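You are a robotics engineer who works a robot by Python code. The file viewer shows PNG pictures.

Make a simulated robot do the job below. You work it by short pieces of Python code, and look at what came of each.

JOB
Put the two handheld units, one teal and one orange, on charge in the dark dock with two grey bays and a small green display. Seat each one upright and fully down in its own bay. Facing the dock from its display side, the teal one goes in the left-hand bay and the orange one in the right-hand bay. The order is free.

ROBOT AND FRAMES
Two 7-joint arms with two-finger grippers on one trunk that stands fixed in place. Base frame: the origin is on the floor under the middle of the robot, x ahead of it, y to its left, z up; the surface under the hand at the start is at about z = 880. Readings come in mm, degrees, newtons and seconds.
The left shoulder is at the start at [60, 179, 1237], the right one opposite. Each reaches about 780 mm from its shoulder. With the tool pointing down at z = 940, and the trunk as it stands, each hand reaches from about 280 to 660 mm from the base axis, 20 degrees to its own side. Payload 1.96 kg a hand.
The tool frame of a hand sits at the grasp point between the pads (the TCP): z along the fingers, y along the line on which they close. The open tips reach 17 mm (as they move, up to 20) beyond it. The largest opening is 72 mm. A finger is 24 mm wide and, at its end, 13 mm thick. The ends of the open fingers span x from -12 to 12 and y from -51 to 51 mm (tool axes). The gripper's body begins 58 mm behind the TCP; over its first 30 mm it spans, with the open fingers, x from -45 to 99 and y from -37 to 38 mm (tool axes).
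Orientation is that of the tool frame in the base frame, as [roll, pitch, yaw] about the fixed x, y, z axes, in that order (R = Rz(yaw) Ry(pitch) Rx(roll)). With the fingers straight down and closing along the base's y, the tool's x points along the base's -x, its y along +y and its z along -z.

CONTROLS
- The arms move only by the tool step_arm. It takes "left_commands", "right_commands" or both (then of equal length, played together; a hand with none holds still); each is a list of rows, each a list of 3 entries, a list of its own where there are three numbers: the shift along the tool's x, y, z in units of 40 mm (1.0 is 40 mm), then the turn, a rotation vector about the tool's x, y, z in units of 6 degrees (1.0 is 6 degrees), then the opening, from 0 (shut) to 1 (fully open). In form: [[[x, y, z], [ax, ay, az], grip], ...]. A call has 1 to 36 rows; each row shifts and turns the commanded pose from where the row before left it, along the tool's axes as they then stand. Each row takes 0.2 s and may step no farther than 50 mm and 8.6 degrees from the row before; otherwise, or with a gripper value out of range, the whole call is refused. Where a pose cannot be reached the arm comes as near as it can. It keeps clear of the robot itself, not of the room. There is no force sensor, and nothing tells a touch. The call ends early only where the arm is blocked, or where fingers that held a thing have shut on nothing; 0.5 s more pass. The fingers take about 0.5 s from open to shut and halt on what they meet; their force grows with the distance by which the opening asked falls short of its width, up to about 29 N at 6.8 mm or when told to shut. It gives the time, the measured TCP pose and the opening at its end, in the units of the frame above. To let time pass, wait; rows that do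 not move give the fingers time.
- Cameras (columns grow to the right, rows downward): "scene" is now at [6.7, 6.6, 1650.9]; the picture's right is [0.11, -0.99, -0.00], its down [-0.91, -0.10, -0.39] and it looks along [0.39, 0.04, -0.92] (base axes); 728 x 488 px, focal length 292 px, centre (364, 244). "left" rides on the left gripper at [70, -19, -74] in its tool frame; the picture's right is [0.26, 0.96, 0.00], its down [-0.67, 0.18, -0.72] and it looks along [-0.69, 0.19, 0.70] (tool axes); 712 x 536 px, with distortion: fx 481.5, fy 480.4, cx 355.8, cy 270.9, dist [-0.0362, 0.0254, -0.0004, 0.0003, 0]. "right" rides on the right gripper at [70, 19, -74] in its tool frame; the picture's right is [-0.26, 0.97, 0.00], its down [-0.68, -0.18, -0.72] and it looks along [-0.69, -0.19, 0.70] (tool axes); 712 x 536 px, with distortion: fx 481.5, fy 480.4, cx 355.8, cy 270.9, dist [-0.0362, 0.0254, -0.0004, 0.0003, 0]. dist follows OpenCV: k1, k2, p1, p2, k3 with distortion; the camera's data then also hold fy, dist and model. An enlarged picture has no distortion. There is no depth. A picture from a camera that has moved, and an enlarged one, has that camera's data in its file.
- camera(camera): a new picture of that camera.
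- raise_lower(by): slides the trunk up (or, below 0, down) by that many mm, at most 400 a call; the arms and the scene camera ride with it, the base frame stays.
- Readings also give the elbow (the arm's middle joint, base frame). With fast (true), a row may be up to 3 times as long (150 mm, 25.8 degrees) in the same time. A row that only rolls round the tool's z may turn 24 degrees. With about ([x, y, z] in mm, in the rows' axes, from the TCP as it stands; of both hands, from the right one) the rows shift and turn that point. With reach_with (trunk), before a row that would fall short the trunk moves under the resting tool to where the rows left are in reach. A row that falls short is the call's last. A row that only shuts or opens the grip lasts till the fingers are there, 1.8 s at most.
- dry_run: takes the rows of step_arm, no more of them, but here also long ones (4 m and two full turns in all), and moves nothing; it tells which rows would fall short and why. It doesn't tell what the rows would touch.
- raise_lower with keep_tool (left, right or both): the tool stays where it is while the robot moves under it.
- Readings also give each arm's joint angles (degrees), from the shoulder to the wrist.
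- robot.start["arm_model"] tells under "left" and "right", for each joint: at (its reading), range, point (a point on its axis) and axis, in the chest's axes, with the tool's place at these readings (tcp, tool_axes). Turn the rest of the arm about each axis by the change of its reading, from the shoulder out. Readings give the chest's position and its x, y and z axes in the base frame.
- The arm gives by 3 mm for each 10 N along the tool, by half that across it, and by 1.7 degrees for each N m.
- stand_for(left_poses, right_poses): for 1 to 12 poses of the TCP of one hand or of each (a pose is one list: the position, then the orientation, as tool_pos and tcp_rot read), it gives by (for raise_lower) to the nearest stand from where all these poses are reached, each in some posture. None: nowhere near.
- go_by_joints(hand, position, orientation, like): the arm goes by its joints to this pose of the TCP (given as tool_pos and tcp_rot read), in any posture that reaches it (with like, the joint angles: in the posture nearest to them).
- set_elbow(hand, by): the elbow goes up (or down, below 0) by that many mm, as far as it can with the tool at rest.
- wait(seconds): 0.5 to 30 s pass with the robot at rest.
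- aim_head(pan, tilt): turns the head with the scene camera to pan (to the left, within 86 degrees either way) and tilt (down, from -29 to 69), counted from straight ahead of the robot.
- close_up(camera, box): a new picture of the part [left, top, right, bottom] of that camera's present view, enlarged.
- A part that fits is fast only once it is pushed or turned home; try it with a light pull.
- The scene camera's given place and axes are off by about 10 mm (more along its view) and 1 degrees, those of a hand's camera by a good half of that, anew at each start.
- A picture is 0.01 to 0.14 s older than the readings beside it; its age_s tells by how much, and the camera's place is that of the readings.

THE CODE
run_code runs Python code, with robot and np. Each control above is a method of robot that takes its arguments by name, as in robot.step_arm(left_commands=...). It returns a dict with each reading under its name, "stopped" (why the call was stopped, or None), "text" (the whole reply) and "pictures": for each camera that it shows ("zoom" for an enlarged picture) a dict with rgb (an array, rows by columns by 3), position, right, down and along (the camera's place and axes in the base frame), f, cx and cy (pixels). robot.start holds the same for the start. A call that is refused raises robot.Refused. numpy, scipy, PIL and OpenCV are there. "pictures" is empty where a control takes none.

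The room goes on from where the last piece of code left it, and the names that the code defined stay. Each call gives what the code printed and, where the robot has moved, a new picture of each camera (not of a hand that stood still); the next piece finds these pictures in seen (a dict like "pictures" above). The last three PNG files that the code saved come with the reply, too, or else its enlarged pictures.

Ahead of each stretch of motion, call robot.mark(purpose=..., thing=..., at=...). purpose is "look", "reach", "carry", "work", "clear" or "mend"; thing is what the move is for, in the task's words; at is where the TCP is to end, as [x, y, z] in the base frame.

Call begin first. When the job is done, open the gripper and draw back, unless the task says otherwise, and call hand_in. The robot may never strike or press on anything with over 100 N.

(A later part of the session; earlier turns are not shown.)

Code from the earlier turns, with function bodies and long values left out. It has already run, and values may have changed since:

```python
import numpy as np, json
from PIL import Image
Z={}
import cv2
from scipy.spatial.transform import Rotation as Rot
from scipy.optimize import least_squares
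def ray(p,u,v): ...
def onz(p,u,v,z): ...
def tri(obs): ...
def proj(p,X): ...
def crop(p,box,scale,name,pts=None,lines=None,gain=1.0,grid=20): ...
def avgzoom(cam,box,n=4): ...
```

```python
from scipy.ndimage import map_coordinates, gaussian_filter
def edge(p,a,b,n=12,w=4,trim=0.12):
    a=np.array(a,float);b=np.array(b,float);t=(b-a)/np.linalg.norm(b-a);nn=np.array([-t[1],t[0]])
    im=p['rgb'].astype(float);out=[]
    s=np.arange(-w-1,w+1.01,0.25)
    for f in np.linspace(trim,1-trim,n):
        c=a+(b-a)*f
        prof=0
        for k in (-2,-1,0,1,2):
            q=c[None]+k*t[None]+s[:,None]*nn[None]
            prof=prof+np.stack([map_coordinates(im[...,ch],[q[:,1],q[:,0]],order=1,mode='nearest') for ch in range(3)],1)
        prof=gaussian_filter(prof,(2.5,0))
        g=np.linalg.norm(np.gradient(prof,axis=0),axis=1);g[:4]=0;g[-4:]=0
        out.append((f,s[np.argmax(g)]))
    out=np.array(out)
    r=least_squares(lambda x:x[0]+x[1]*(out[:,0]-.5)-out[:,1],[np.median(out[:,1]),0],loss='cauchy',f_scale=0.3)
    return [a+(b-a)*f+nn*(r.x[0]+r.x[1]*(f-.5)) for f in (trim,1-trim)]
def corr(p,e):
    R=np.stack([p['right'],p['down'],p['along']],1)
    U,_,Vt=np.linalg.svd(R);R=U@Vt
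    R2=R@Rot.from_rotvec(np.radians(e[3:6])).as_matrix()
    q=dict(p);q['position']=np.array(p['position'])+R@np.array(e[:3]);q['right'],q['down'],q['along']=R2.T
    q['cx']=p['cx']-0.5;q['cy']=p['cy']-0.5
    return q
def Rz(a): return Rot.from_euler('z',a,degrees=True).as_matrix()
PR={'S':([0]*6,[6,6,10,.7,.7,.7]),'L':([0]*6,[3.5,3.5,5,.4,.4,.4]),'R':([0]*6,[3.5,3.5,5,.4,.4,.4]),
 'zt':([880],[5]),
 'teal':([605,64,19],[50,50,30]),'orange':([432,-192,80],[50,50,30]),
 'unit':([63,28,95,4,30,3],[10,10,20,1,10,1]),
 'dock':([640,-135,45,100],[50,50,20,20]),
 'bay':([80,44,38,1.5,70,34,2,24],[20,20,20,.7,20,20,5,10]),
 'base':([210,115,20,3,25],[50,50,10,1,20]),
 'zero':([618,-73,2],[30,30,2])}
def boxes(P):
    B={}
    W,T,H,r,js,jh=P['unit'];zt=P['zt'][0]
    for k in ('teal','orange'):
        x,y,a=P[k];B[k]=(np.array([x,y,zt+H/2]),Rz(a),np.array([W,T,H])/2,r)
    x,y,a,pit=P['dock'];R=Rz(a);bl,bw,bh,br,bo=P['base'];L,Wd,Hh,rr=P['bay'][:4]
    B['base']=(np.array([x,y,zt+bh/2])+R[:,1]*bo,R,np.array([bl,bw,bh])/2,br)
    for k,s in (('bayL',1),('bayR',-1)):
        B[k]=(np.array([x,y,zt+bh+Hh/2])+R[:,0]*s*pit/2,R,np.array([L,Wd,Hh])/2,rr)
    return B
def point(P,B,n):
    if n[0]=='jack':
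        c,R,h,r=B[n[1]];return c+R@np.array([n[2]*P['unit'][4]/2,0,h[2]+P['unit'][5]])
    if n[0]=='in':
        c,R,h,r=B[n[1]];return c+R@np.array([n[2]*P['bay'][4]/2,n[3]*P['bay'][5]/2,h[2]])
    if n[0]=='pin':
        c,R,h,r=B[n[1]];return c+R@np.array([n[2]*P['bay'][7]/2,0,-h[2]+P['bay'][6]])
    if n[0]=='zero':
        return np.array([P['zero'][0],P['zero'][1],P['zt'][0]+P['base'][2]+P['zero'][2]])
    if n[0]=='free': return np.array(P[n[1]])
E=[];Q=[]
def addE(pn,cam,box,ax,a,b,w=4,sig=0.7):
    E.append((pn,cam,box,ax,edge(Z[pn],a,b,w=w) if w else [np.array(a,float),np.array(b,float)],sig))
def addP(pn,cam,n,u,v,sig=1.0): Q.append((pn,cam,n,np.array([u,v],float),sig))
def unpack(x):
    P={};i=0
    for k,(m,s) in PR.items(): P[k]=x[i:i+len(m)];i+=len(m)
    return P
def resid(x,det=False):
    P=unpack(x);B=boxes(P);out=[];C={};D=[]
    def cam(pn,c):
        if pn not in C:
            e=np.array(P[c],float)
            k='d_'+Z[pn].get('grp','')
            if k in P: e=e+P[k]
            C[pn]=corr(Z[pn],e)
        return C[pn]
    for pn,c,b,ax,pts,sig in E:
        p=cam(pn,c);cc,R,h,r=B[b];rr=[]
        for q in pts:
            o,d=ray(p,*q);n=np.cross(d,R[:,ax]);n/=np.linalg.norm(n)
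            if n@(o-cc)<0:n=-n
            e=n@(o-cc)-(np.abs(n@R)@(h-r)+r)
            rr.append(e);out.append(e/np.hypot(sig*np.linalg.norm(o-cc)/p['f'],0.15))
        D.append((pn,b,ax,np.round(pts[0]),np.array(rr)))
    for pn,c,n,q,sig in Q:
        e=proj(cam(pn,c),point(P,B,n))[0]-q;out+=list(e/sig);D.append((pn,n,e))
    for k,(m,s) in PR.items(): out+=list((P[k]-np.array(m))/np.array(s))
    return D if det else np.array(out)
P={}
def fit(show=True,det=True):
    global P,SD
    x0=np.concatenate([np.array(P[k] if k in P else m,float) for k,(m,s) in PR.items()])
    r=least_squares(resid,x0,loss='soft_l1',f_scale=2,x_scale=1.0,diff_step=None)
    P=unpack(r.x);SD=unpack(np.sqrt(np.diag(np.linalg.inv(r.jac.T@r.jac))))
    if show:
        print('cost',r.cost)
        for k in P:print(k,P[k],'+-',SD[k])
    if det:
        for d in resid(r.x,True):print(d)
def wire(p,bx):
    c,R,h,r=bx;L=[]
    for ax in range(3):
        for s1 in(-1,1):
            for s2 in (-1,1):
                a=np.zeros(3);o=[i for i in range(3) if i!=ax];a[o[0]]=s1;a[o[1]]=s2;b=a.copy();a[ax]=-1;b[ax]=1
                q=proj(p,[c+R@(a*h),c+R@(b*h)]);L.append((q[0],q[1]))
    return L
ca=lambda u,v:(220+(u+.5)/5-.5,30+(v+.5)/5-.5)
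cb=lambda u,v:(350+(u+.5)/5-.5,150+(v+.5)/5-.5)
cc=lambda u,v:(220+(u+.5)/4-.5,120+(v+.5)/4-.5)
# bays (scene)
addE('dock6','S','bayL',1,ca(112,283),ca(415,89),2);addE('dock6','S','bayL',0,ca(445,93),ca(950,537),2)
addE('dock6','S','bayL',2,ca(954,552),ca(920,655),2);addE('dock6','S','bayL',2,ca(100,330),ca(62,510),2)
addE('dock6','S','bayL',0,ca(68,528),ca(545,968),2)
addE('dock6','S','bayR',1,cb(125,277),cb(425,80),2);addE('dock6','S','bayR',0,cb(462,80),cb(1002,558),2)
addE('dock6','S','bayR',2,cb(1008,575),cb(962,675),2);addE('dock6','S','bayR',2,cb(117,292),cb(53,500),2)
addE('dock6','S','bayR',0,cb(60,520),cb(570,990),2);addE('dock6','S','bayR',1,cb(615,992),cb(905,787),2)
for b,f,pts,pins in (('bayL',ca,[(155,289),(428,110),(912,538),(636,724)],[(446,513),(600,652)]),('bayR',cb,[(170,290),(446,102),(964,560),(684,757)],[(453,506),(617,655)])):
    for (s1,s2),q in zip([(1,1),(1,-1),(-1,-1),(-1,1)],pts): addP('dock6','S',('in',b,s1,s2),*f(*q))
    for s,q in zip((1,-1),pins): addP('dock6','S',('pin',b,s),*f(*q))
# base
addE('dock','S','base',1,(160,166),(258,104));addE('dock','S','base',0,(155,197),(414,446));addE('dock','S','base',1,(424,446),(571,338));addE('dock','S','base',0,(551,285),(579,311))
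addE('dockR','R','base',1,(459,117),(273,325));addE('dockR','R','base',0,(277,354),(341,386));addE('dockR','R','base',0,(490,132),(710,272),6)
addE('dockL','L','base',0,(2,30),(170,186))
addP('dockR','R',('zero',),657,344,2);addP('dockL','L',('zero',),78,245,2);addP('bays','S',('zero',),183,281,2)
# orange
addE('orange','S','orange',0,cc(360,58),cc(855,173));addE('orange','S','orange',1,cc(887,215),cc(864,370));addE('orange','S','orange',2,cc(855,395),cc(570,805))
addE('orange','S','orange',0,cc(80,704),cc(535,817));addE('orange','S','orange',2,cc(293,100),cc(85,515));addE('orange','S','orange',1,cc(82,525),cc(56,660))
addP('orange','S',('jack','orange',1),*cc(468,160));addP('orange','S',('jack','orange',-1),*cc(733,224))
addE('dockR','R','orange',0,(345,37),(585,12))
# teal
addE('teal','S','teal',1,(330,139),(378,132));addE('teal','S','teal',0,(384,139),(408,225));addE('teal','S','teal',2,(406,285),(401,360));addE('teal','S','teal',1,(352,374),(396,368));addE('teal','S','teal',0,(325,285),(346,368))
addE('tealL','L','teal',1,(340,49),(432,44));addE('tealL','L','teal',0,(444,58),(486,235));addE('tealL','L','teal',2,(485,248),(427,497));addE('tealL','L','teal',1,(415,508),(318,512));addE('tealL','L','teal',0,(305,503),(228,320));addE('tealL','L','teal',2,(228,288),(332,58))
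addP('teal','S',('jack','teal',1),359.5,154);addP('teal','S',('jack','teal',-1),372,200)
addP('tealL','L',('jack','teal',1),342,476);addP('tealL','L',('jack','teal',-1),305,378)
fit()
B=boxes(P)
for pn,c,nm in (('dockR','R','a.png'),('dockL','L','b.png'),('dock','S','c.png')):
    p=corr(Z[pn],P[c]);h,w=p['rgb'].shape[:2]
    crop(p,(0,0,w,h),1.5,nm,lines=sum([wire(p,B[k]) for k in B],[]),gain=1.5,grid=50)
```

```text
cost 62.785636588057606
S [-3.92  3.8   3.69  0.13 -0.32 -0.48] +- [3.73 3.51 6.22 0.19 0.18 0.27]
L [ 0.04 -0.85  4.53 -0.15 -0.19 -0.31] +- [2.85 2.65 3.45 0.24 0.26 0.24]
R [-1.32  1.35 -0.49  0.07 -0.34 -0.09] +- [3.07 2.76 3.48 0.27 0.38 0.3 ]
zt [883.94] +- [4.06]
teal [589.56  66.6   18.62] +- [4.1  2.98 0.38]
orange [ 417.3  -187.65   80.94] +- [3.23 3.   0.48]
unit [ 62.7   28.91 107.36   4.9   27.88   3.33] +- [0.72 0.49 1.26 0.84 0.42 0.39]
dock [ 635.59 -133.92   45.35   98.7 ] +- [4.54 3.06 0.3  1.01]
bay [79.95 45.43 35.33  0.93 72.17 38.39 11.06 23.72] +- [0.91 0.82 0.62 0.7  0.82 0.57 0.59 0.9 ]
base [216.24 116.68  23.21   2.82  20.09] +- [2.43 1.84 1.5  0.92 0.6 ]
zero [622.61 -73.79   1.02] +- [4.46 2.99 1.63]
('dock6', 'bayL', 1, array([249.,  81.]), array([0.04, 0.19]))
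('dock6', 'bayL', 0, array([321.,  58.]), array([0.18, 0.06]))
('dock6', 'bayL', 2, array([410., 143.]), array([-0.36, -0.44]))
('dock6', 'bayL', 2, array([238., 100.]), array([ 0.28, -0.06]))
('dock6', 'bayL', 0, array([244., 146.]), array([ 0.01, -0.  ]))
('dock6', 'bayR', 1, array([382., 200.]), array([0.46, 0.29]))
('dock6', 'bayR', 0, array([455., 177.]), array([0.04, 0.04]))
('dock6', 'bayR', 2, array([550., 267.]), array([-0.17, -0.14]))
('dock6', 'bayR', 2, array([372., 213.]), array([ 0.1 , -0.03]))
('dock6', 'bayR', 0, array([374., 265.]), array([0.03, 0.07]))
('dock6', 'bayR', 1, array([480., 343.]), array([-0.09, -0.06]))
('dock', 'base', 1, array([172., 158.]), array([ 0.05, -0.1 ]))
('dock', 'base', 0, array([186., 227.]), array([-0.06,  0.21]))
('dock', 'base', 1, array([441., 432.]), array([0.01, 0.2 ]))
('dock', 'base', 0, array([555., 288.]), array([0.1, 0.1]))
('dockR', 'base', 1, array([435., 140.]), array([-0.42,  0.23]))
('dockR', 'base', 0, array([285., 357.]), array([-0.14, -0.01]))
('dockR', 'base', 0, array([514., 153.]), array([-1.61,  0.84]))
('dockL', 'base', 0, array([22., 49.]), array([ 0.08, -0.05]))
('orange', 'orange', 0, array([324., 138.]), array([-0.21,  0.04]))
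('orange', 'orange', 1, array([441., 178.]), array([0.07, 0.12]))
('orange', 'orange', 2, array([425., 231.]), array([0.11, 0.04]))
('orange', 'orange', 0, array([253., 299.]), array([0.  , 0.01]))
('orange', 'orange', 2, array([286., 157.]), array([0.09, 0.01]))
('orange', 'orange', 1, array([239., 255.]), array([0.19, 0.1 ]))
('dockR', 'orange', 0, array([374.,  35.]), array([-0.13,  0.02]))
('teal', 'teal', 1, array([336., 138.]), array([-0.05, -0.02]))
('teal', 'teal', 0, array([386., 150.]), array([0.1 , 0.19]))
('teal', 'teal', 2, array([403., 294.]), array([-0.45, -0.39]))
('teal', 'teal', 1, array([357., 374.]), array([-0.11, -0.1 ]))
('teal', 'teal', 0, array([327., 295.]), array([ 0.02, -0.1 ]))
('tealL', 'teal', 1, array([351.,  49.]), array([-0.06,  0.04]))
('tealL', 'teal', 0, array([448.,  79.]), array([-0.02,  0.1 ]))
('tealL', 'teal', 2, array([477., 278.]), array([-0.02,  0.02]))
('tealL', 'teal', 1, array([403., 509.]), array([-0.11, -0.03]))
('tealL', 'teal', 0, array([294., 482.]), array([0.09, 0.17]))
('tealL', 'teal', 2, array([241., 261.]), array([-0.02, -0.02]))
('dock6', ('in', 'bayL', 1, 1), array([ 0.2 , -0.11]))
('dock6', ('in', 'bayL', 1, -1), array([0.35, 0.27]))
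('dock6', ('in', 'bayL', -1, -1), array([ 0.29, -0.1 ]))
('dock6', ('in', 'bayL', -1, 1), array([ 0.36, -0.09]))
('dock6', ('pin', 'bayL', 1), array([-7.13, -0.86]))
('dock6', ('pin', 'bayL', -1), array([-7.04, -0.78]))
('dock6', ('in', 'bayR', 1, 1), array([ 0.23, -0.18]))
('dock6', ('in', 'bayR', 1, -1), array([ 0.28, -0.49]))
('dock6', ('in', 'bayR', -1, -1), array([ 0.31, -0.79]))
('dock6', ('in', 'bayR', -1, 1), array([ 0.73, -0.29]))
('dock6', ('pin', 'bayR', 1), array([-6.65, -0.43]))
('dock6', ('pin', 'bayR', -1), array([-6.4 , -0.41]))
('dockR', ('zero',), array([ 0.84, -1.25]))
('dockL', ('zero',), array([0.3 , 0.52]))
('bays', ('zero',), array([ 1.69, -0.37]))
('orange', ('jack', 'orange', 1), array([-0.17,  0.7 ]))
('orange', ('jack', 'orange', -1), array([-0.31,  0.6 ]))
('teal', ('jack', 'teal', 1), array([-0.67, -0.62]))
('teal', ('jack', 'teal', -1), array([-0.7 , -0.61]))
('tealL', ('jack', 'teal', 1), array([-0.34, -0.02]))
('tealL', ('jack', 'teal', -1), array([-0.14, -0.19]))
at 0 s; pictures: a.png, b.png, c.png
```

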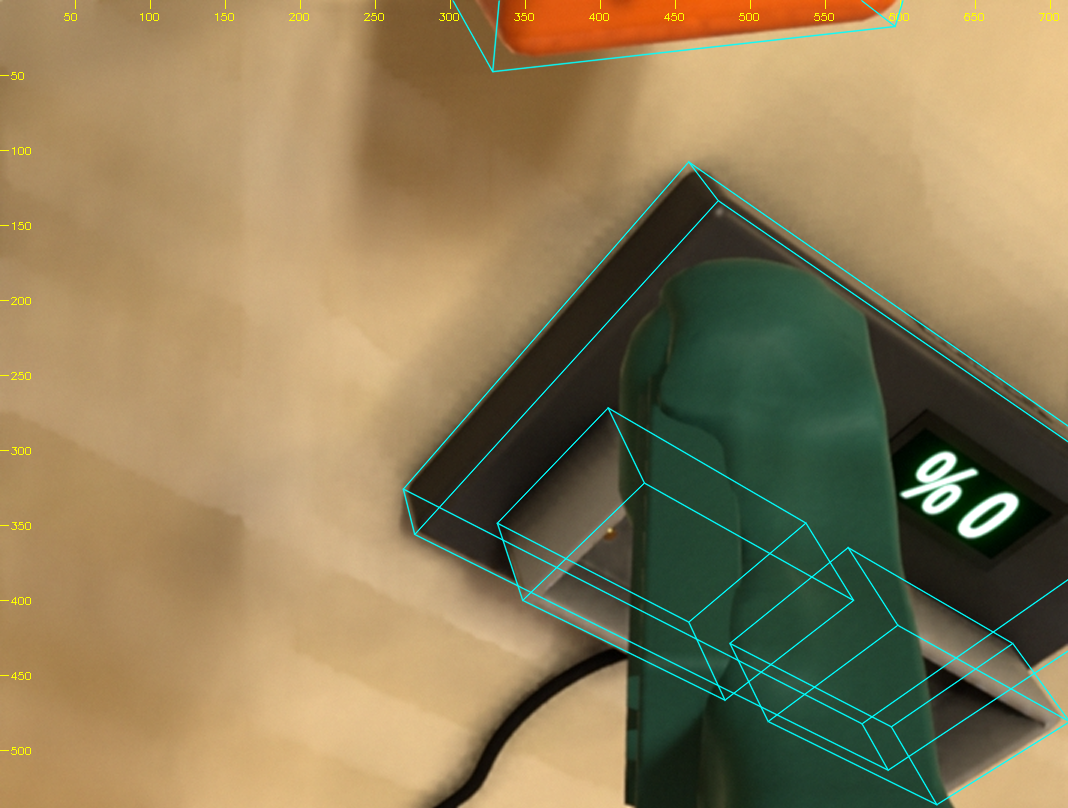

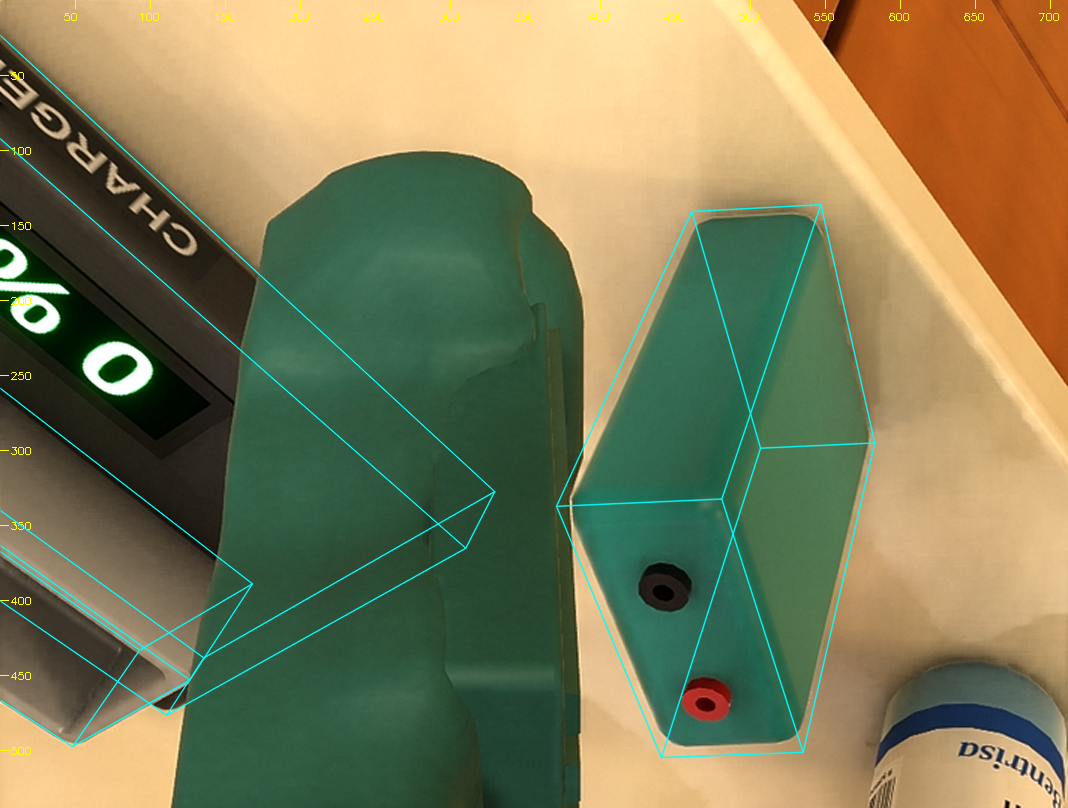

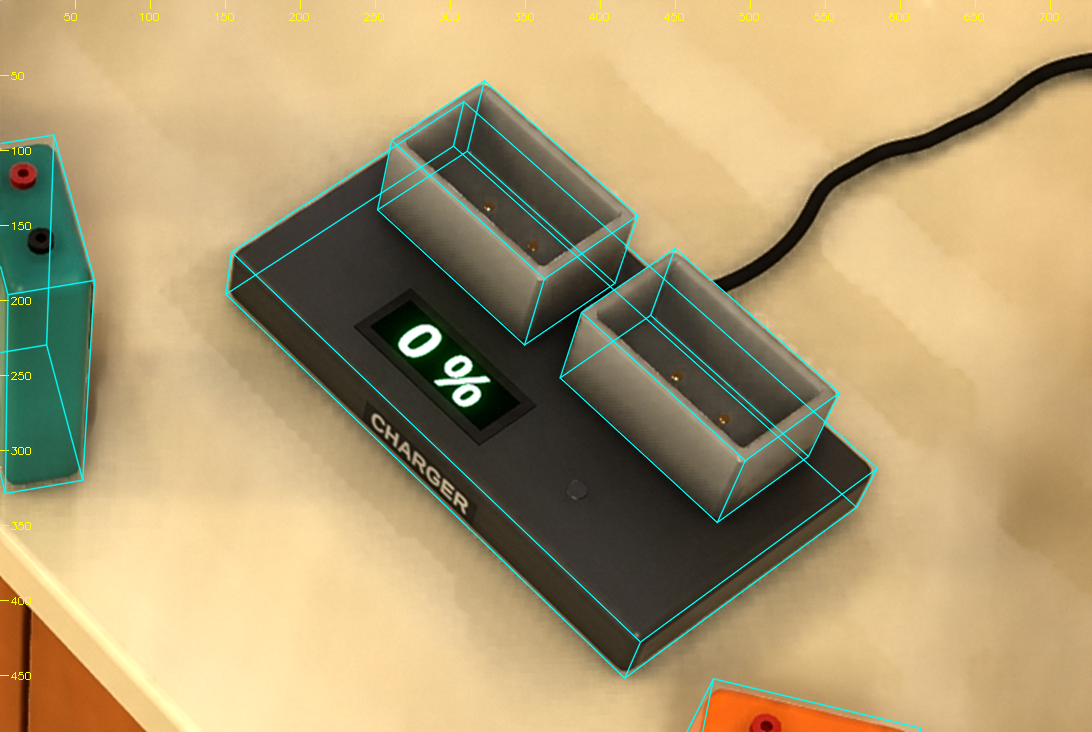

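```python
PR['pin']=([0],[10]);PR['floor']=([70,36,2],[10,10,5])
_point=point
def point(P,B,n):
    if n[0]=='pin':
        c,R,h,r=B[n[1]];return c+R@np.array([n[2]*P['bay'][7]/2,P['pin'][0],-h[2]+P['bay'][6]])
    if n[0]=='floor':
        c,R,h,r=B[n[1]];return c+R@np.array([n[2]*P['floor'][0]/2,n[3]*P['floor'][1]/2,-h[2]+P['bay'][6]-1])
    return _point(P,B,n)
addP('dock6','S',('floor','bayL',1,-1),*ca(381,328));addP('dock6','S',('floor','bayR',1,-1),*cb(378,308))
addP('dockR','R',('pin','bayR',-1),406,355,1.5)
addP('dockL','L',('in','bayL',1,1),113,451,2)
addE('dockL','L','bayL',0,(1,468),(44,494),3);addE('dockL','L','bayL',1,(55,494),(100,470),3)
addE('dockR','R','bayL',1,(704,483),(636,527),3)
E[:]=[e for e in E if not(e[0]=='dockR' and e[2]=='base' and e[4][0][0]>500)]
fit(det=False)
S0=corr(robot.start['pictures']['scene'],P['S']);L0=corr(robot.start['pictures']['left'],P['L']);R0=corr(robot.start['pictures']['right'],P['R'])
zt=P['zt'][0]
print('bottle base near edge',onz(L0,298,244,zt),onz(L0,270,262,zt+3),onz(L0,327,265,zt+3))
for z in (1030,1050,1070): print('tip',onz(L0,279,428,z))
print('ball',onz(S0,478,244,zt+35))
print('appliance base R',onz(R0,135,2,zt),onz(R0,88,220,zt))
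print('appliance S',[onz(S0,u,v,zt) for u,v in [(513,256),(530,272)]])
Z['app']=robot.close_up(camera='scene',box=[470,140,728,400])['pictures']['zoom']
Z['appR']=robot.close_up(camera='right',box=[0,0,300,400])['pictures']['zoom']
Z['lh']=robot.close_up(camera='scene',box=[280,20,460,180])['pictures']['zoom']
```

```text
cost 12.247085439567364
S [-5.35  3.45  6.4   0.14 -0.25 -0.37] +- [3.56 3.4  6.29 0.18 0.17 0.26]
L [ 0.31 -0.44  5.35 -0.05 -0.34 -0.11] +- [2.84 2.64 3.46 0.21 0.24 0.22]
R [-2.35  1.03 -0.72  0.05  0.01 -0.22] +- [3.19 2.79 3.46 0.3  0.33 0.29]
zt [884.69] +- [4.15]
teal [588.64  66.45  18.42] +- [4.1  2.97 0.38]
orange [ 416.59 -186.38   81.01] +- [3.22 2.95 0.47]
unit [ 62.45  28.8  107.06   4.97  27.72   3.32] +- [0.73 0.49 1.27 0.83 0.42 0.39]
dock [ 633.94 -133.12   45.15   98.46] +- [4.5  3.   0.3  1.02]
bay [79.55 45.37 35.17  0.99 71.97 38.3   5.38 23.71] +- [0.91 0.81 0.62 0.68 0.82 0.57 0.68 0.58]
base [215.43 116.82  23.51   3.19  19.81] +- [2.45 1.79 1.11 0.94 0.51]
zero [620.35 -73.     1.54] +- [4.48 2.88 1.01]
pin [-6.79] +- [0.47]
floor [70.53 38.6   2.  ] +- [1.2 1.3 5. ]
bottle base near edge [679.77 127.2  884.69] [706.25 105.91 887.69] [696.09 157.8  887.69]
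tip [ 743.19  136.2  1030.  ]
tip [ 701.86  132.28 1050.  ]
tip [ 660.53  128.37 1070.  ]
ball [ 348.53 -255.08  919.69]
appliance base R [ 396.29 -413.69  884.69] [ 538.14 -552.74  884.69]
appliance S [array([ 340.22, -363.01,  884.69]), array([ 298.68, -405.03,  884.69])]
at 0 s; pictures: 014_zoom.png, 015_zoom.png, 016_zoom.png
```

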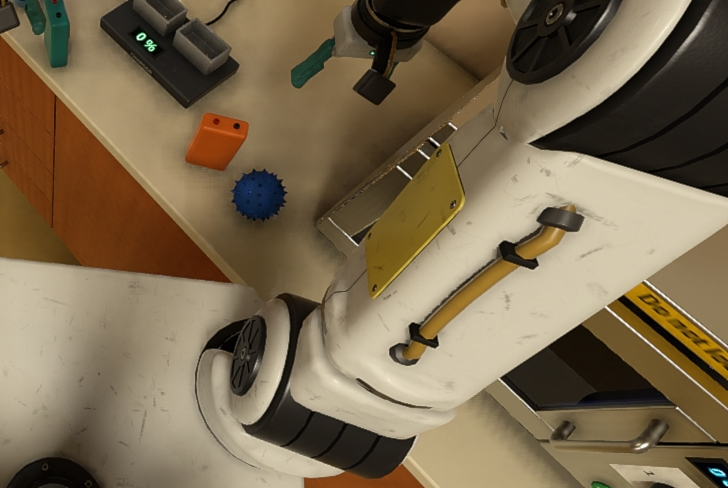

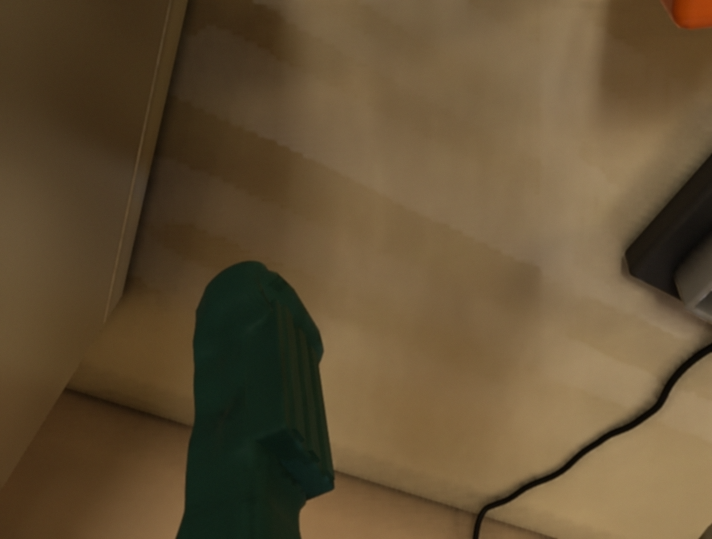

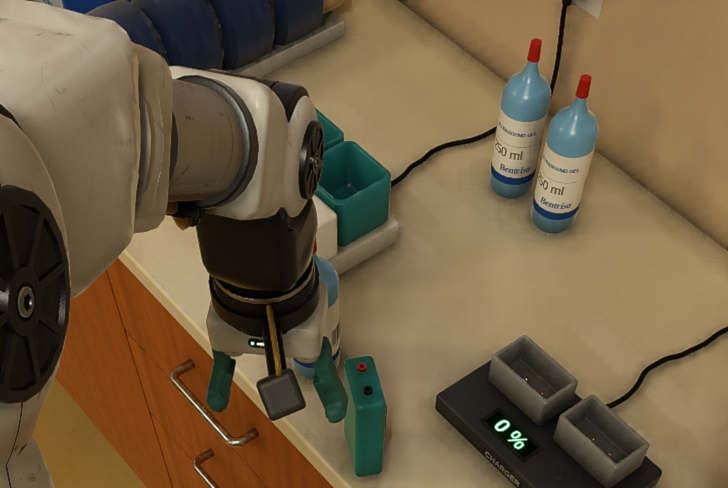

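```python
def toolR(az,tilt):
    f=np.array([np.cos(np.radians(az)),np.sin(np.radians(az)),0]);up=np.array([0,0,1.]);t=np.radians(tilt)
    z=f*np.sin(t)-up*np.cos(t);y=np.cross(up,f);x=np.cross(y,z)
    return np.stack([x,y,z],1)
last=robot.start
def pose(h,r=None):
    r=r or last
    return np.array(r[h+'_tool_pos'],float),Rot.from_euler('xyz',r[h+'_tcp_rot'],degrees=True).as_matrix()
def bez(ctrl,n=400):
    t=np.linspace(0,1,n)[:,None];c=[np.array(q,float)[None]*np.ones((n,1)) for q in ctrl]
    while len(c)>1:c=[a*(1-t)+b*t for a,b in zip(c[:-1],c[1:])]
    return c[0]
def prof(n,ramp=0.3):
    t=(np.arange(n)+.5)/n;v=np.minimum(1,np.minimum(t,1-t)/ramp);v=np.sin(v*np.pi/2);return np.cumsum(v)/v.sum()
def path(ctrl,R0,R1,n,rs=(0,1)):
    c=bez(ctrl);s=np.r_[0,np.cumsum(np.linalg.norm(np.diff(c,axis=0),axis=1))]+np.arange(len(c))*1e-9;s/=s[-1]
    rv=Rot.from_matrix(R0.T@R1).as_rotvec();out=[]
    for u in prof(n):
        p=np.array([np.interp(u,s,c[:,i]) for i in range(3)]);w=np.clip((u-rs[0])/(rs[1]-rs[0]),0,1)
        out.append((p,R0@Rot.from_rotvec(rv*w).as_matrix()))
    return out
def rows(p0,R0,poses,g):
    out=[];g=np.broadcast_to(g,len(poses))
    for (p,R),gg in zip(poses,g):
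        out.append([(R0.T@(p-p0)/40).tolist(),(np.degrees(Rot.from_matrix(R0.T@R).as_rotvec())/6).tolist(),float(gg)]);p0,R0=p,R
    return out
def mx(rw): return max(np.linalg.norm(r[0])*40 for r in rw),max(np.linalg.norm(r[1])*6 for r in rw)
B=boxes(P);up=np.array([0,0,1.])
H=P['unit'][2];zt=P['zt'][0]
gT=np.r_[P['teal'][:2],zt+H-24];azT=P['teal'][2]-90;RT=toolR(azT,45)
fT=np.array([np.cos(np.radians(azT)),np.sin(np.radians(azT)),0])
preT=gT-45*fT+72*up
dz=P['base'][2]+3
bT=np.r_[B['bayL'][0][:2],gT[2]+dz];RbT=toolR(P['dock'][2]-90,45)
p0,R0_=pose('left')
seq=[(preT,RT),(gT,RT),(gT+75*up,RT),(bT+50*up,RbT),(bT,RbT),(bT-90*RbT[:,2],RbT)]
print(gT,preT,bT)
print(robot.dry_run(left_commands=rows(p0,R0_,seq,1))['text'])
gO=np.r_[P['orange'][:2],zt+H-24];bO=np.r_[B['bayR'][0][:2],gO[2]+dz]
p0,R0_=pose('right')
for tl in (0,15,20,25,30):
    RO=toolR(P['orange'][2],tl);RbO=toolR(P['dock'][2],tl)
    seq=[(gO-80*RO[:,2],RO),(gO,RO),(gO+75*up,RO),(bO+50*up,RbO),(bO,RbO),(bO-90*RbO[:,2],RbO)]
    print(tl,robot.dry_run(right_commands=rows(p0,R0_,seq,1))['text'])
```

```text
[588.64  66.45 967.74] [ 574.42  109.14 1039.74] [668.66 -98.22 994.25]
every row is in reach
0 right hand would fall short: row 4, 5, 6 (row 4: joint 6 at its end (1 is at the shoulder); short by 33.0 mm and 7.0 degrees; another posture of the arm reaches the last pose; with reach_with the robot looks for a place from which the rows are in reach)
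15 every row is in reach
20 every row is in reach
25 every row is in reach
30 every row is in reach
at 0 s; pictures: scene
```

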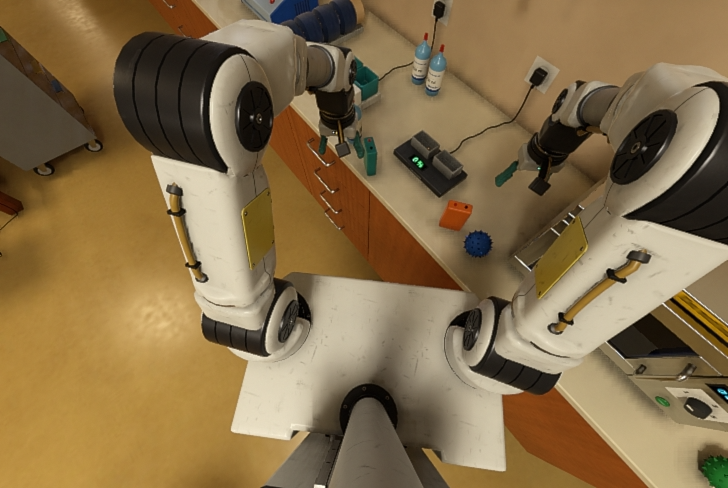

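```python
CMD={'left':pose('left'),'right':pose('right')}
def go(h,poses,g,frm=None):
    global last
    p0,R0=frm or pose(h)
    rw=rows(p0,R0,poses,g);print('max step',mx(rw),len(rw))
    last=robot.step_arm(**{h+'_commands':rw})
    p,R=pose(h);CMD[h]=poses[-1]
    print(last['text'])
    print('stopped',last['stopped'],'err',p-poses[-1][0],np.degrees(Rot.from_matrix(R@poses[-1][1].T).as_rotvec()))
p0,R0_=pose('left')
robot.mark(purpose='reach',thing='teal handheld unit',at=gT.tolist())
go('left',path([p0,preT+(preT-gT)*0.7,preT],R0_,RT,14),1)
```

```text
max step (np.float64(15.044327018316384), np.float64(7.561715142541011)) 14
time_s: 4.0
left_tool_pos: [574.0, 109.2, 1041.8]
left_tcp_rot: [179.9, 45.3, 108.5]
left_finger_gap: 72.1
left_joint angles: [33.8, 59.0, 38.3, 85.5, 21.0, 38.7, -100.8]
left_elbow: [277.0, 296.6, 1352.9]
right_tool_pos: [412.1, -274.4, 1132.0]
right_tcp_rot: [180.0, -0.1, 180.0]
right_finger_gap: 72.0
right_joint angles: [13.0, 13.6, -2.5, 115.3, 0.8, 51.1, -16.0]
right_elbow: [151.3, -202.4, 1493.3]
left joints allow a turn about the tool's z of: [120.0, -290.0]
trunk travel left (down, up): [-782.0, 208.0]
chest position: [2.1, 0.7, 1238.0]
chest axes: [[1.0, 0.0, -0.0021], [0.0, 1.0, -0.0001], [0.0021, 0.0001, 1.0]]
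head pan, tilt: [6.5, 66.9]
stopped None err [-0.42  0.06  2.06] [-0.26 -0.16  0.16]
at 4 s; pictures: scene, left
```

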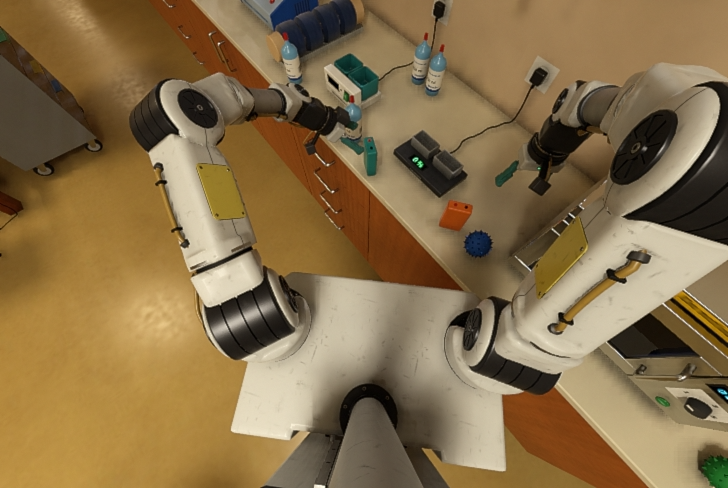

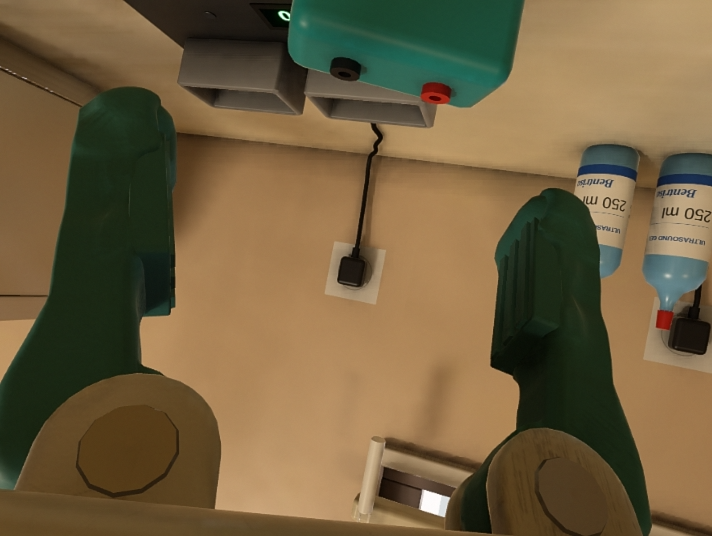

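```python
Z['L1']=robot.close_up(camera='left',box=[160,0,540,200])['pictures']['zoom'];Z['L1']['grp']='L1'
Z['L1b']=robot.close_up(camera='left',box=[170,0,450,140])['pictures']['zoom'];Z['L1b']['grp']='L1'
Z['S1']=robot.close_up(camera='scene',box=[285,100,406,181])['pictures']['zoom']
def show(pn,c,nm,keys=None,box=None,scale=1.5,gain=1.4,grid=50,extra=[]):
    B=boxes(P);e=np.array(P[c]);k='d_'+Z[pn].get('grp','')
    if k in P:e=e+P[k]
    p=corr(Z[pn],e);h,w=p['rgb'].shape[:2]
    crop(p,box or (0,0,w,h),scale,nm,lines=sum([wire(p,B[k]) for k in (keys if keys is not None else B)]+[wire(p,b) for b in extra],[]),gain=gain,grid=grid)
show('L1','L','a.png',['teal','bayL','bayR','base']);show('L1b','L','b.png',[],scale=2,box=(0,0,712,400));show('L1','L','c.png',[],scale=2,box=(0,0,712,300))
```

```text
at 4 s; pictures: a.png, b.png, c.png
```

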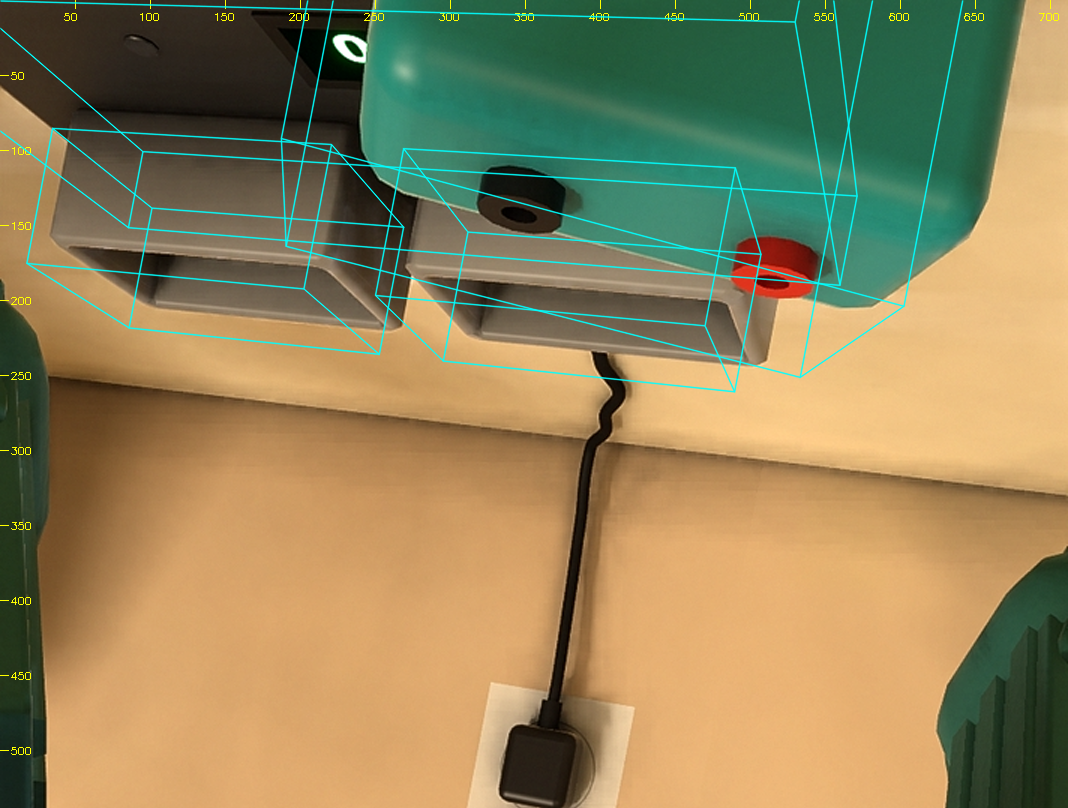

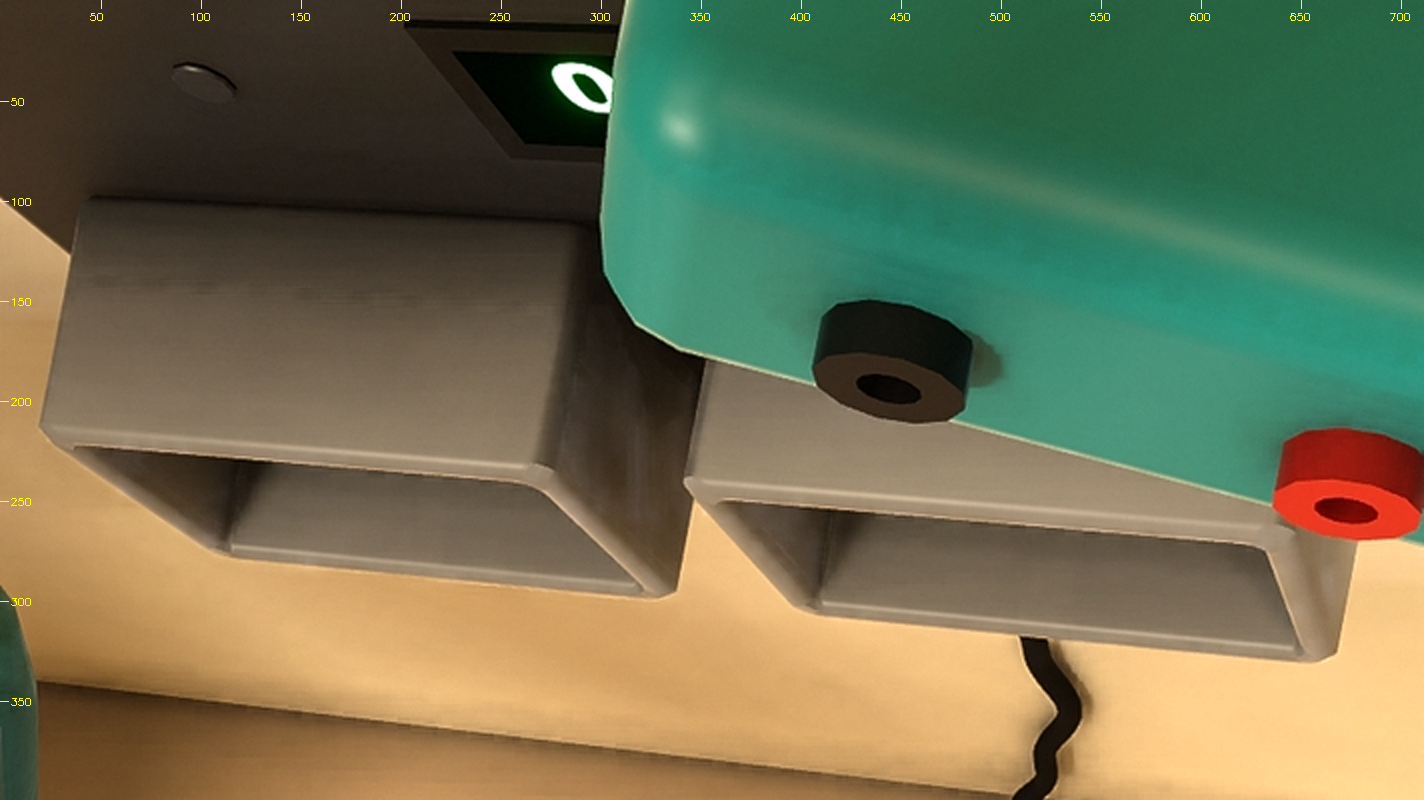

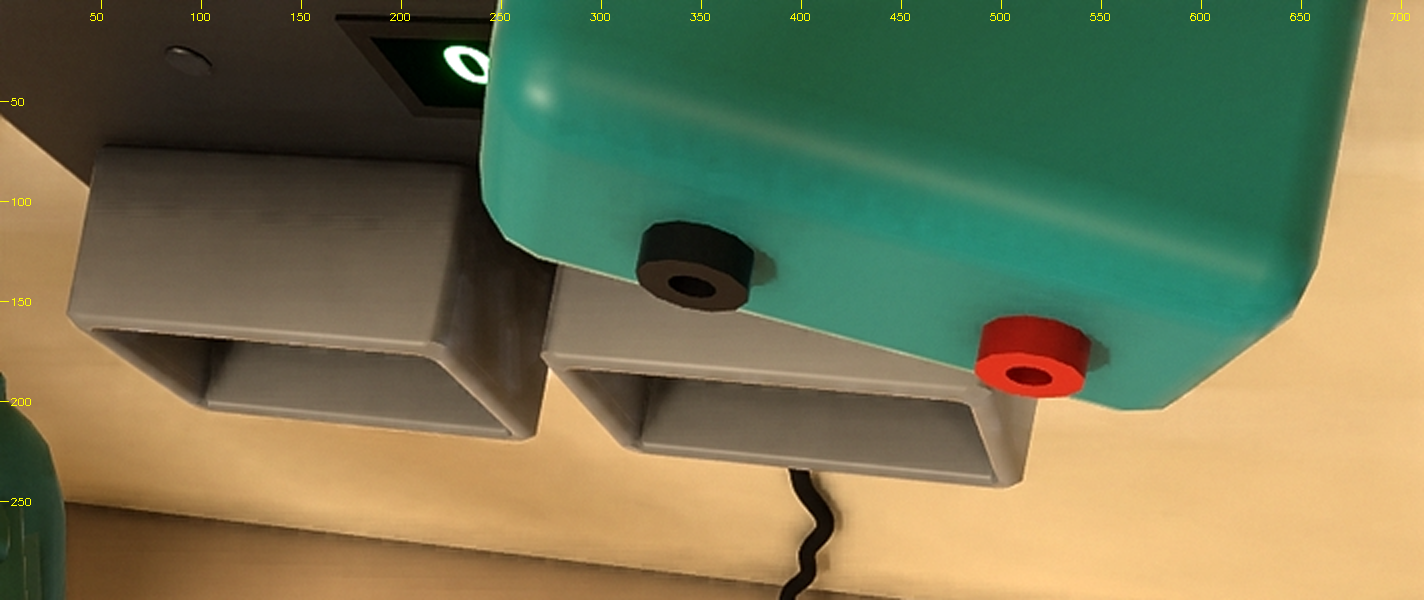

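```python
h2=lambda u,v:((u+.5)/2-.5,(v+.5)/2-.5)
for k in ('tealL','dockL'):Z[k]['grp']='L0'
Z['dockR']['grp']='R0'
for g in ('L0','L1','R0'):PR['d_'+g]=([0]*6,[.4,.4,.4,.08,.08,.08])
addE('L1','L','teal',2,h2(499,2),h2(482,150));addE('L1','L','teal',2,h2(1366,2),h2(1318,262));addE('L1','L','teal',1,h2(1292,318),h2(1168,406));addE('L1','L','teal',0,h2(750,312),h2(975,370))
addP('L1','L',('jack','teal',-1),*h2(691,286));addP('L1','L',('jack','teal',1),*h2(1029,375))
addE('L1b','L','bayR',2,h2(69,260),h2(40,425));addE('L1b','L','bayR',1,h2(58,447),h2(210,551));addE('L1b','L','bayR',0,h2(230,558),h2(655,599));addE('L1b','L','bayR',2,h2(677,590),h2(693,505));addE('L1b','L','bayR',0,h2(95,197),h2(570,222),sig=1.5)
addE('L1b','L','bayL',1,h2(697,502),h2(795,605));addE('L1b','L','bayL',0,h2(820,614),h2(1310,661));addE('L1b','L','bayL',2,h2(1338,650),h2(1357,545))
addP('L1b','L',('in','bayR',-1,1),*h2(70,445),2);addP('L1b','L',('in','bayR',1,1),*h2(541,482),2);addP('L1b','L',('in','bayR',-1,-1),*h2(226,549),2);addP('L1b','L',('in','bayR',1,-1),*h2(645,590),2)
addP('L1b','L',('in','bayL',-1,1),*h2(712,499),2);addP('L1b','L',('in','bayL',1,1),*h2(1268,546),2);addP('L1b','L',('in','bayL',-1,-1),*h2(815,605),2);addP('L1b','L',('in','bayL',1,-1),*h2(1303,651),2)
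fit()
Z['padA']=robot.close_up(camera='left',box=[60,80,260,330])['pictures']['zoom']
Z['padB']=robot.close_up(camera='left',box=[450,170,650,390])['pictures']['zoom']
show('padA','L','a.png',[],gain=2.5,scale=2,box=(150,0,560,536));show('padB','L','b.png',[],gain=3,scale=2,box=(150,0,560,536));show('L1','L','c.png',['teal','bayL','bayR','base'],scale=2,box=(0,0,712,300))
```

```text
cost 26.389601322090492
S [-5.83  1.72  7.64  0.23 -0.24 -0.19] +- [2.93 3.04 6.07 0.14 0.16 0.16]
L [-0.35  1.63 11.55 -0.08 -0.44  0.05] +- [1.56 2.35 1.6  0.14 0.2  0.1 ]
R [-2.09  2.4   4.    0.06 -0.12 -0.09] +- [2.7  2.47 2.56 0.28 0.31 0.26]
zt [879.88] +- [2.41]
teal [596.04  66.63  18.21] +- [1.33 1.54 0.29]
orange [ 421.64 -187.28   80.8 ] +- [1.32 1.93 0.44]
unit [ 63.    29.09 107.72   5.16  27.88   3.34] +- [0.6  0.41 0.98 0.66 0.3  0.24]
dock [ 640.54 -134.3    44.9    99.31] +- [1.7  1.7  0.21 0.8 ]
bay [79.83 45.66 34.58  0.68 72.72 38.58  4.92 23.87] +- [0.73 0.64 0.48 0.58 0.64 0.48 0.62 0.57]
base [216.52 116.98  24.63   3.31  20.01] +- [1.92 1.48 0.77 0.95 0.4 ]
zero [627.05 -73.62   1.02] +- [1.86 1.53 0.97]
pin [-6.77] +- [0.46]
floor [71.06 38.73  2.  ] +- [1.13 1.28 5.  ]
d_L0 [ 0.08  0.09  0.01 -0.01 -0.03 -0.01] +- [0.4  0.37 0.4  0.07 0.07 0.08]
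d_L1 [-0.09 -0.07  0.04  0.01  0.01  0.01] +- [0.4  0.37 0.4  0.07 0.07 0.08]
d_R0 [-0.03  0.03  0.02  0.   -0.   -0.  ] +- [0.4  0.4  0.4  0.08 0.08 0.08]
('dock6', 'bayL', 1, array([249.,  81.]), array([-0.12,  0.12]))
('dock6', 'bayL', 0, array([321.,  58.]), array([0.15, 0.08]))
('dock6', 'bayL', 2, array([410., 143.]), array([-0.07, -0.16]))
('dock6', 'bayL', 2, array([238., 100.]), array([-0.  , -0.31]))
('dock6', 'bayL', 0, array([244., 146.]), array([0.22, 0.14]))
('dock6', 'bayR', 1, array([382., 200.]), array([0.56, 0.47]))
('dock6', 'bayR', 0, array([455., 177.]), array([0.11, 0.16]))
('dock6', 'bayR', 2, array([550., 267.]), array([-0.11, -0.1 ]))
('dock6', 'bayR', 2, array([372., 213.]), array([ 0. , -0.1]))
('dock6', 'bayR', 0, array([374., 265.]), array([0.13, 0.1 ]))
('dock6', 'bayR', 1, array([480., 343.]), array([0.18, 0.12]))
('dock', 'base', 1, array([172., 158.]), array([-0.2, -0.2]))
('dock', 'base', 0, array([186., 227.]), array([-0.17, -0.12]))
('dock', 'base', 1, array([441., 432.]), array([0.27, 0.23]))
('dock', 'base', 0, array([555., 288.]), array([-0.02, -0.01]))
('dockR', 'base', 1, array([435., 140.]), array([-0.02, -0.1 ]))
('dockR', 'base', 0, array([285., 357.]), array([ 0.07, -0.05]))
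('dockL', 'base', 0, array([22., 49.]), array([0.16, 0.05]))
('orange', 'orange', 0, array([324., 138.]), array([-0.18, -0.05]))
('orange', 'orange', 1, array([441., 178.]), array([0.08, 0.09]))
('orange', 'orange', 2, array([425., 231.]), array([ 0.13, -0.06]))
('orange', 'orange', 0, array([253., 299.]), array([-0.12,  0.02]))
('orange', 'orange', 2, array([286., 157.]), array([0.  , 0.03]))
('orange', 'orange', 1, array([239., 255.]), array([0.19, 0.14]))
('dockR', 'orange', 0, array([374.,  35.]), array([-0.02, -0.05]))
('teal', 'teal', 1, array([336., 138.]), array([-0.03,  0.03]))
('teal', 'teal', 0, array([386., 150.]), array([0.01, 0.16]))
('teal', 'teal', 2, array([403., 294.]), array([-0.49, -0.48]))
('teal', 'teal', 1, array([357., 374.]), array([-0.14, -0.15]))
('teal', 'teal', 0, array([327., 295.]), array([ 0.13, -0.06]))
('tealL', 'teal', 1, array([351.,  49.]), array([-0.04,  0.04]))
('tealL', 'teal', 0, array([448.,  79.]), array([0.  , 0.11]))
('tealL', 'teal', 2, array([477., 278.]), array([-0.04, -0.04]))
('tealL', 'teal', 1, array([403., 509.]), array([-0.1 , -0.04]))
('tealL', 'teal', 0, array([294., 482.]), array([0.13, 0.21]))
('tealL', 'teal', 2, array([241., 261.]), array([-0.01, -0.03]))
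('dockL', 'bayL', 0, array([  6., 471.]), array([0.07, 0.07]))
('dockL', 'bayL', 1, array([ 61., 491.]), array([0.1, 0.1]))
('dockR', 'bayL', 1, array([696., 488.]), array([-0.02, -0.01]))
('L1', 'teal', 2, array([246.,   9.]), array([ 0.34, -0.32]))
('L1', 'teal', 2, array([680.,  16.]), array([0.05, 0.06]))
('L1', 'teal', 1, array([638., 163.]), array([-0.08,  0.02]))
('L1', 'teal', 0, array([388., 159.]), array([-0.  ,  0.02]))
('L1b', 'bayR', 2, array([ 33., 140.]), array([-0.08,  0.  ]))
('L1b', 'bayR', 1, array([ 38., 229.]), array([-0.15,  0.02]))
('L1b', 'bayR', 0, array([140., 281.]), array([0.08, 0.04]))
('L1b', 'bayR', 2, array([339., 290.]), array([-0.2 , -0.28]))
('L1b', 'bayR', 0, array([ 76., 101.]), array([-0.66, -0.59]))
('L1b', 'bayL', 1, array([354., 257.]), array([-0.04,  0.09]))
('L1b', 'bayL', 0, array([439., 310.]), array([0.12, 0.09]))
('L1b', 'bayL', 2, array([669., 318.]), array([0.09, 0.08]))
('dock6', ('in', 'bayL', 1, 1), array([-0.61, -0.45]))
('dock6', ('in', 'bayL', 1, -1), array([-0.18, -0.  ]))
('dock6', ('in', 'bayL', -1, -1), array([0.01, 0.06]))
('dock6', ('in', 'bayL', -1, 1), array([-0.21,  0.02]))
('dock6', ('pin', 'bayL', 1), array([-0.05,  0.  ]))
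('dock6', ('pin', 'bayL', -1), array([-0.08, -0.  ]))
('dock6', ('in', 'bayR', 1, 1), array([-0.44, -0.06]))
('dock6', ('in', 'bayR', 1, -1), array([-0.07, -0.31]))
('dock6', ('in', 'bayR', -1, -1), array([ 0.31, -0.07]))
('dock6', ('in', 'bayR', -1, 1), array([0.41, 0.39]))
('dock6', ('pin', 'bayR', 1), array([-0.07,  0.09]))
('dock6', ('pin', 'bayR', -1), array([0.06, 0.04]))
('dockR', ('zero',), array([ 0.46, -0.8 ]))
('dockL', ('zero',), array([-0.22,  0.78]))
('bays', ('zero',), array([0.49, 0.14]))
('orange', ('jack', 'orange', 1), array([-0.16,  0.55]))
('orange', ('jack', 'orange', -1), array([-0.41,  0.23]))
('teal', ('jack', 'teal', 1), array([-0.51, -0.69]))
('teal', ('jack', 'teal', -1), array([-0.68, -0.89]))
('tealL', ('jack', 'teal', 1), array([-0.22,  0.02]))
('tealL', ('jack', 'teal', -1), array([ 0.02, -0.06]))
('dock6', ('floor', 'bayL', 1, -1), array([0.03, 0.03]))
('dock6', ('floor', 'bayR', 1, -1), array([-0.05,  0.  ]))
('dockR', ('pin', 'bayR', -1), array([-0.08,  0.32]))
('dockL', ('in', 'bayL', 1, 1), array([-1.78,  0.51]))
('L1', ('jack', 'teal', -1), array([-0.04, -0.28]))
('L1', ('jack', 'teal', 1), array([0.05, 0.09]))
('L1b', ('in', 'bayR', -1, 1), array([0.91, 0.8 ]))
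('L1b', ('in', 'bayR', 1, 1), array([-3.96,  1.93]))
('L1b', ('in', 'bayR', -1, -1), array([-0.96,  0.54]))
('L1b', ('in', 'bayR', 1, -1), array([0.65, 0.54]))
('L1b', ('in', 'bayL', -1, 1), array([2.24, 1.24]))
('L1b', ('in', 'bayL', 1, 1), array([-1.73,  1.06]))
('L1b', ('in', 'bayL', -1, -1), array([-1.12,  1.12]))
('L1b', ('in', 'bayL', 1, -1), array([1.24, 2.03]))
at 4 s; pictures: a.png, b.png, c.png
```

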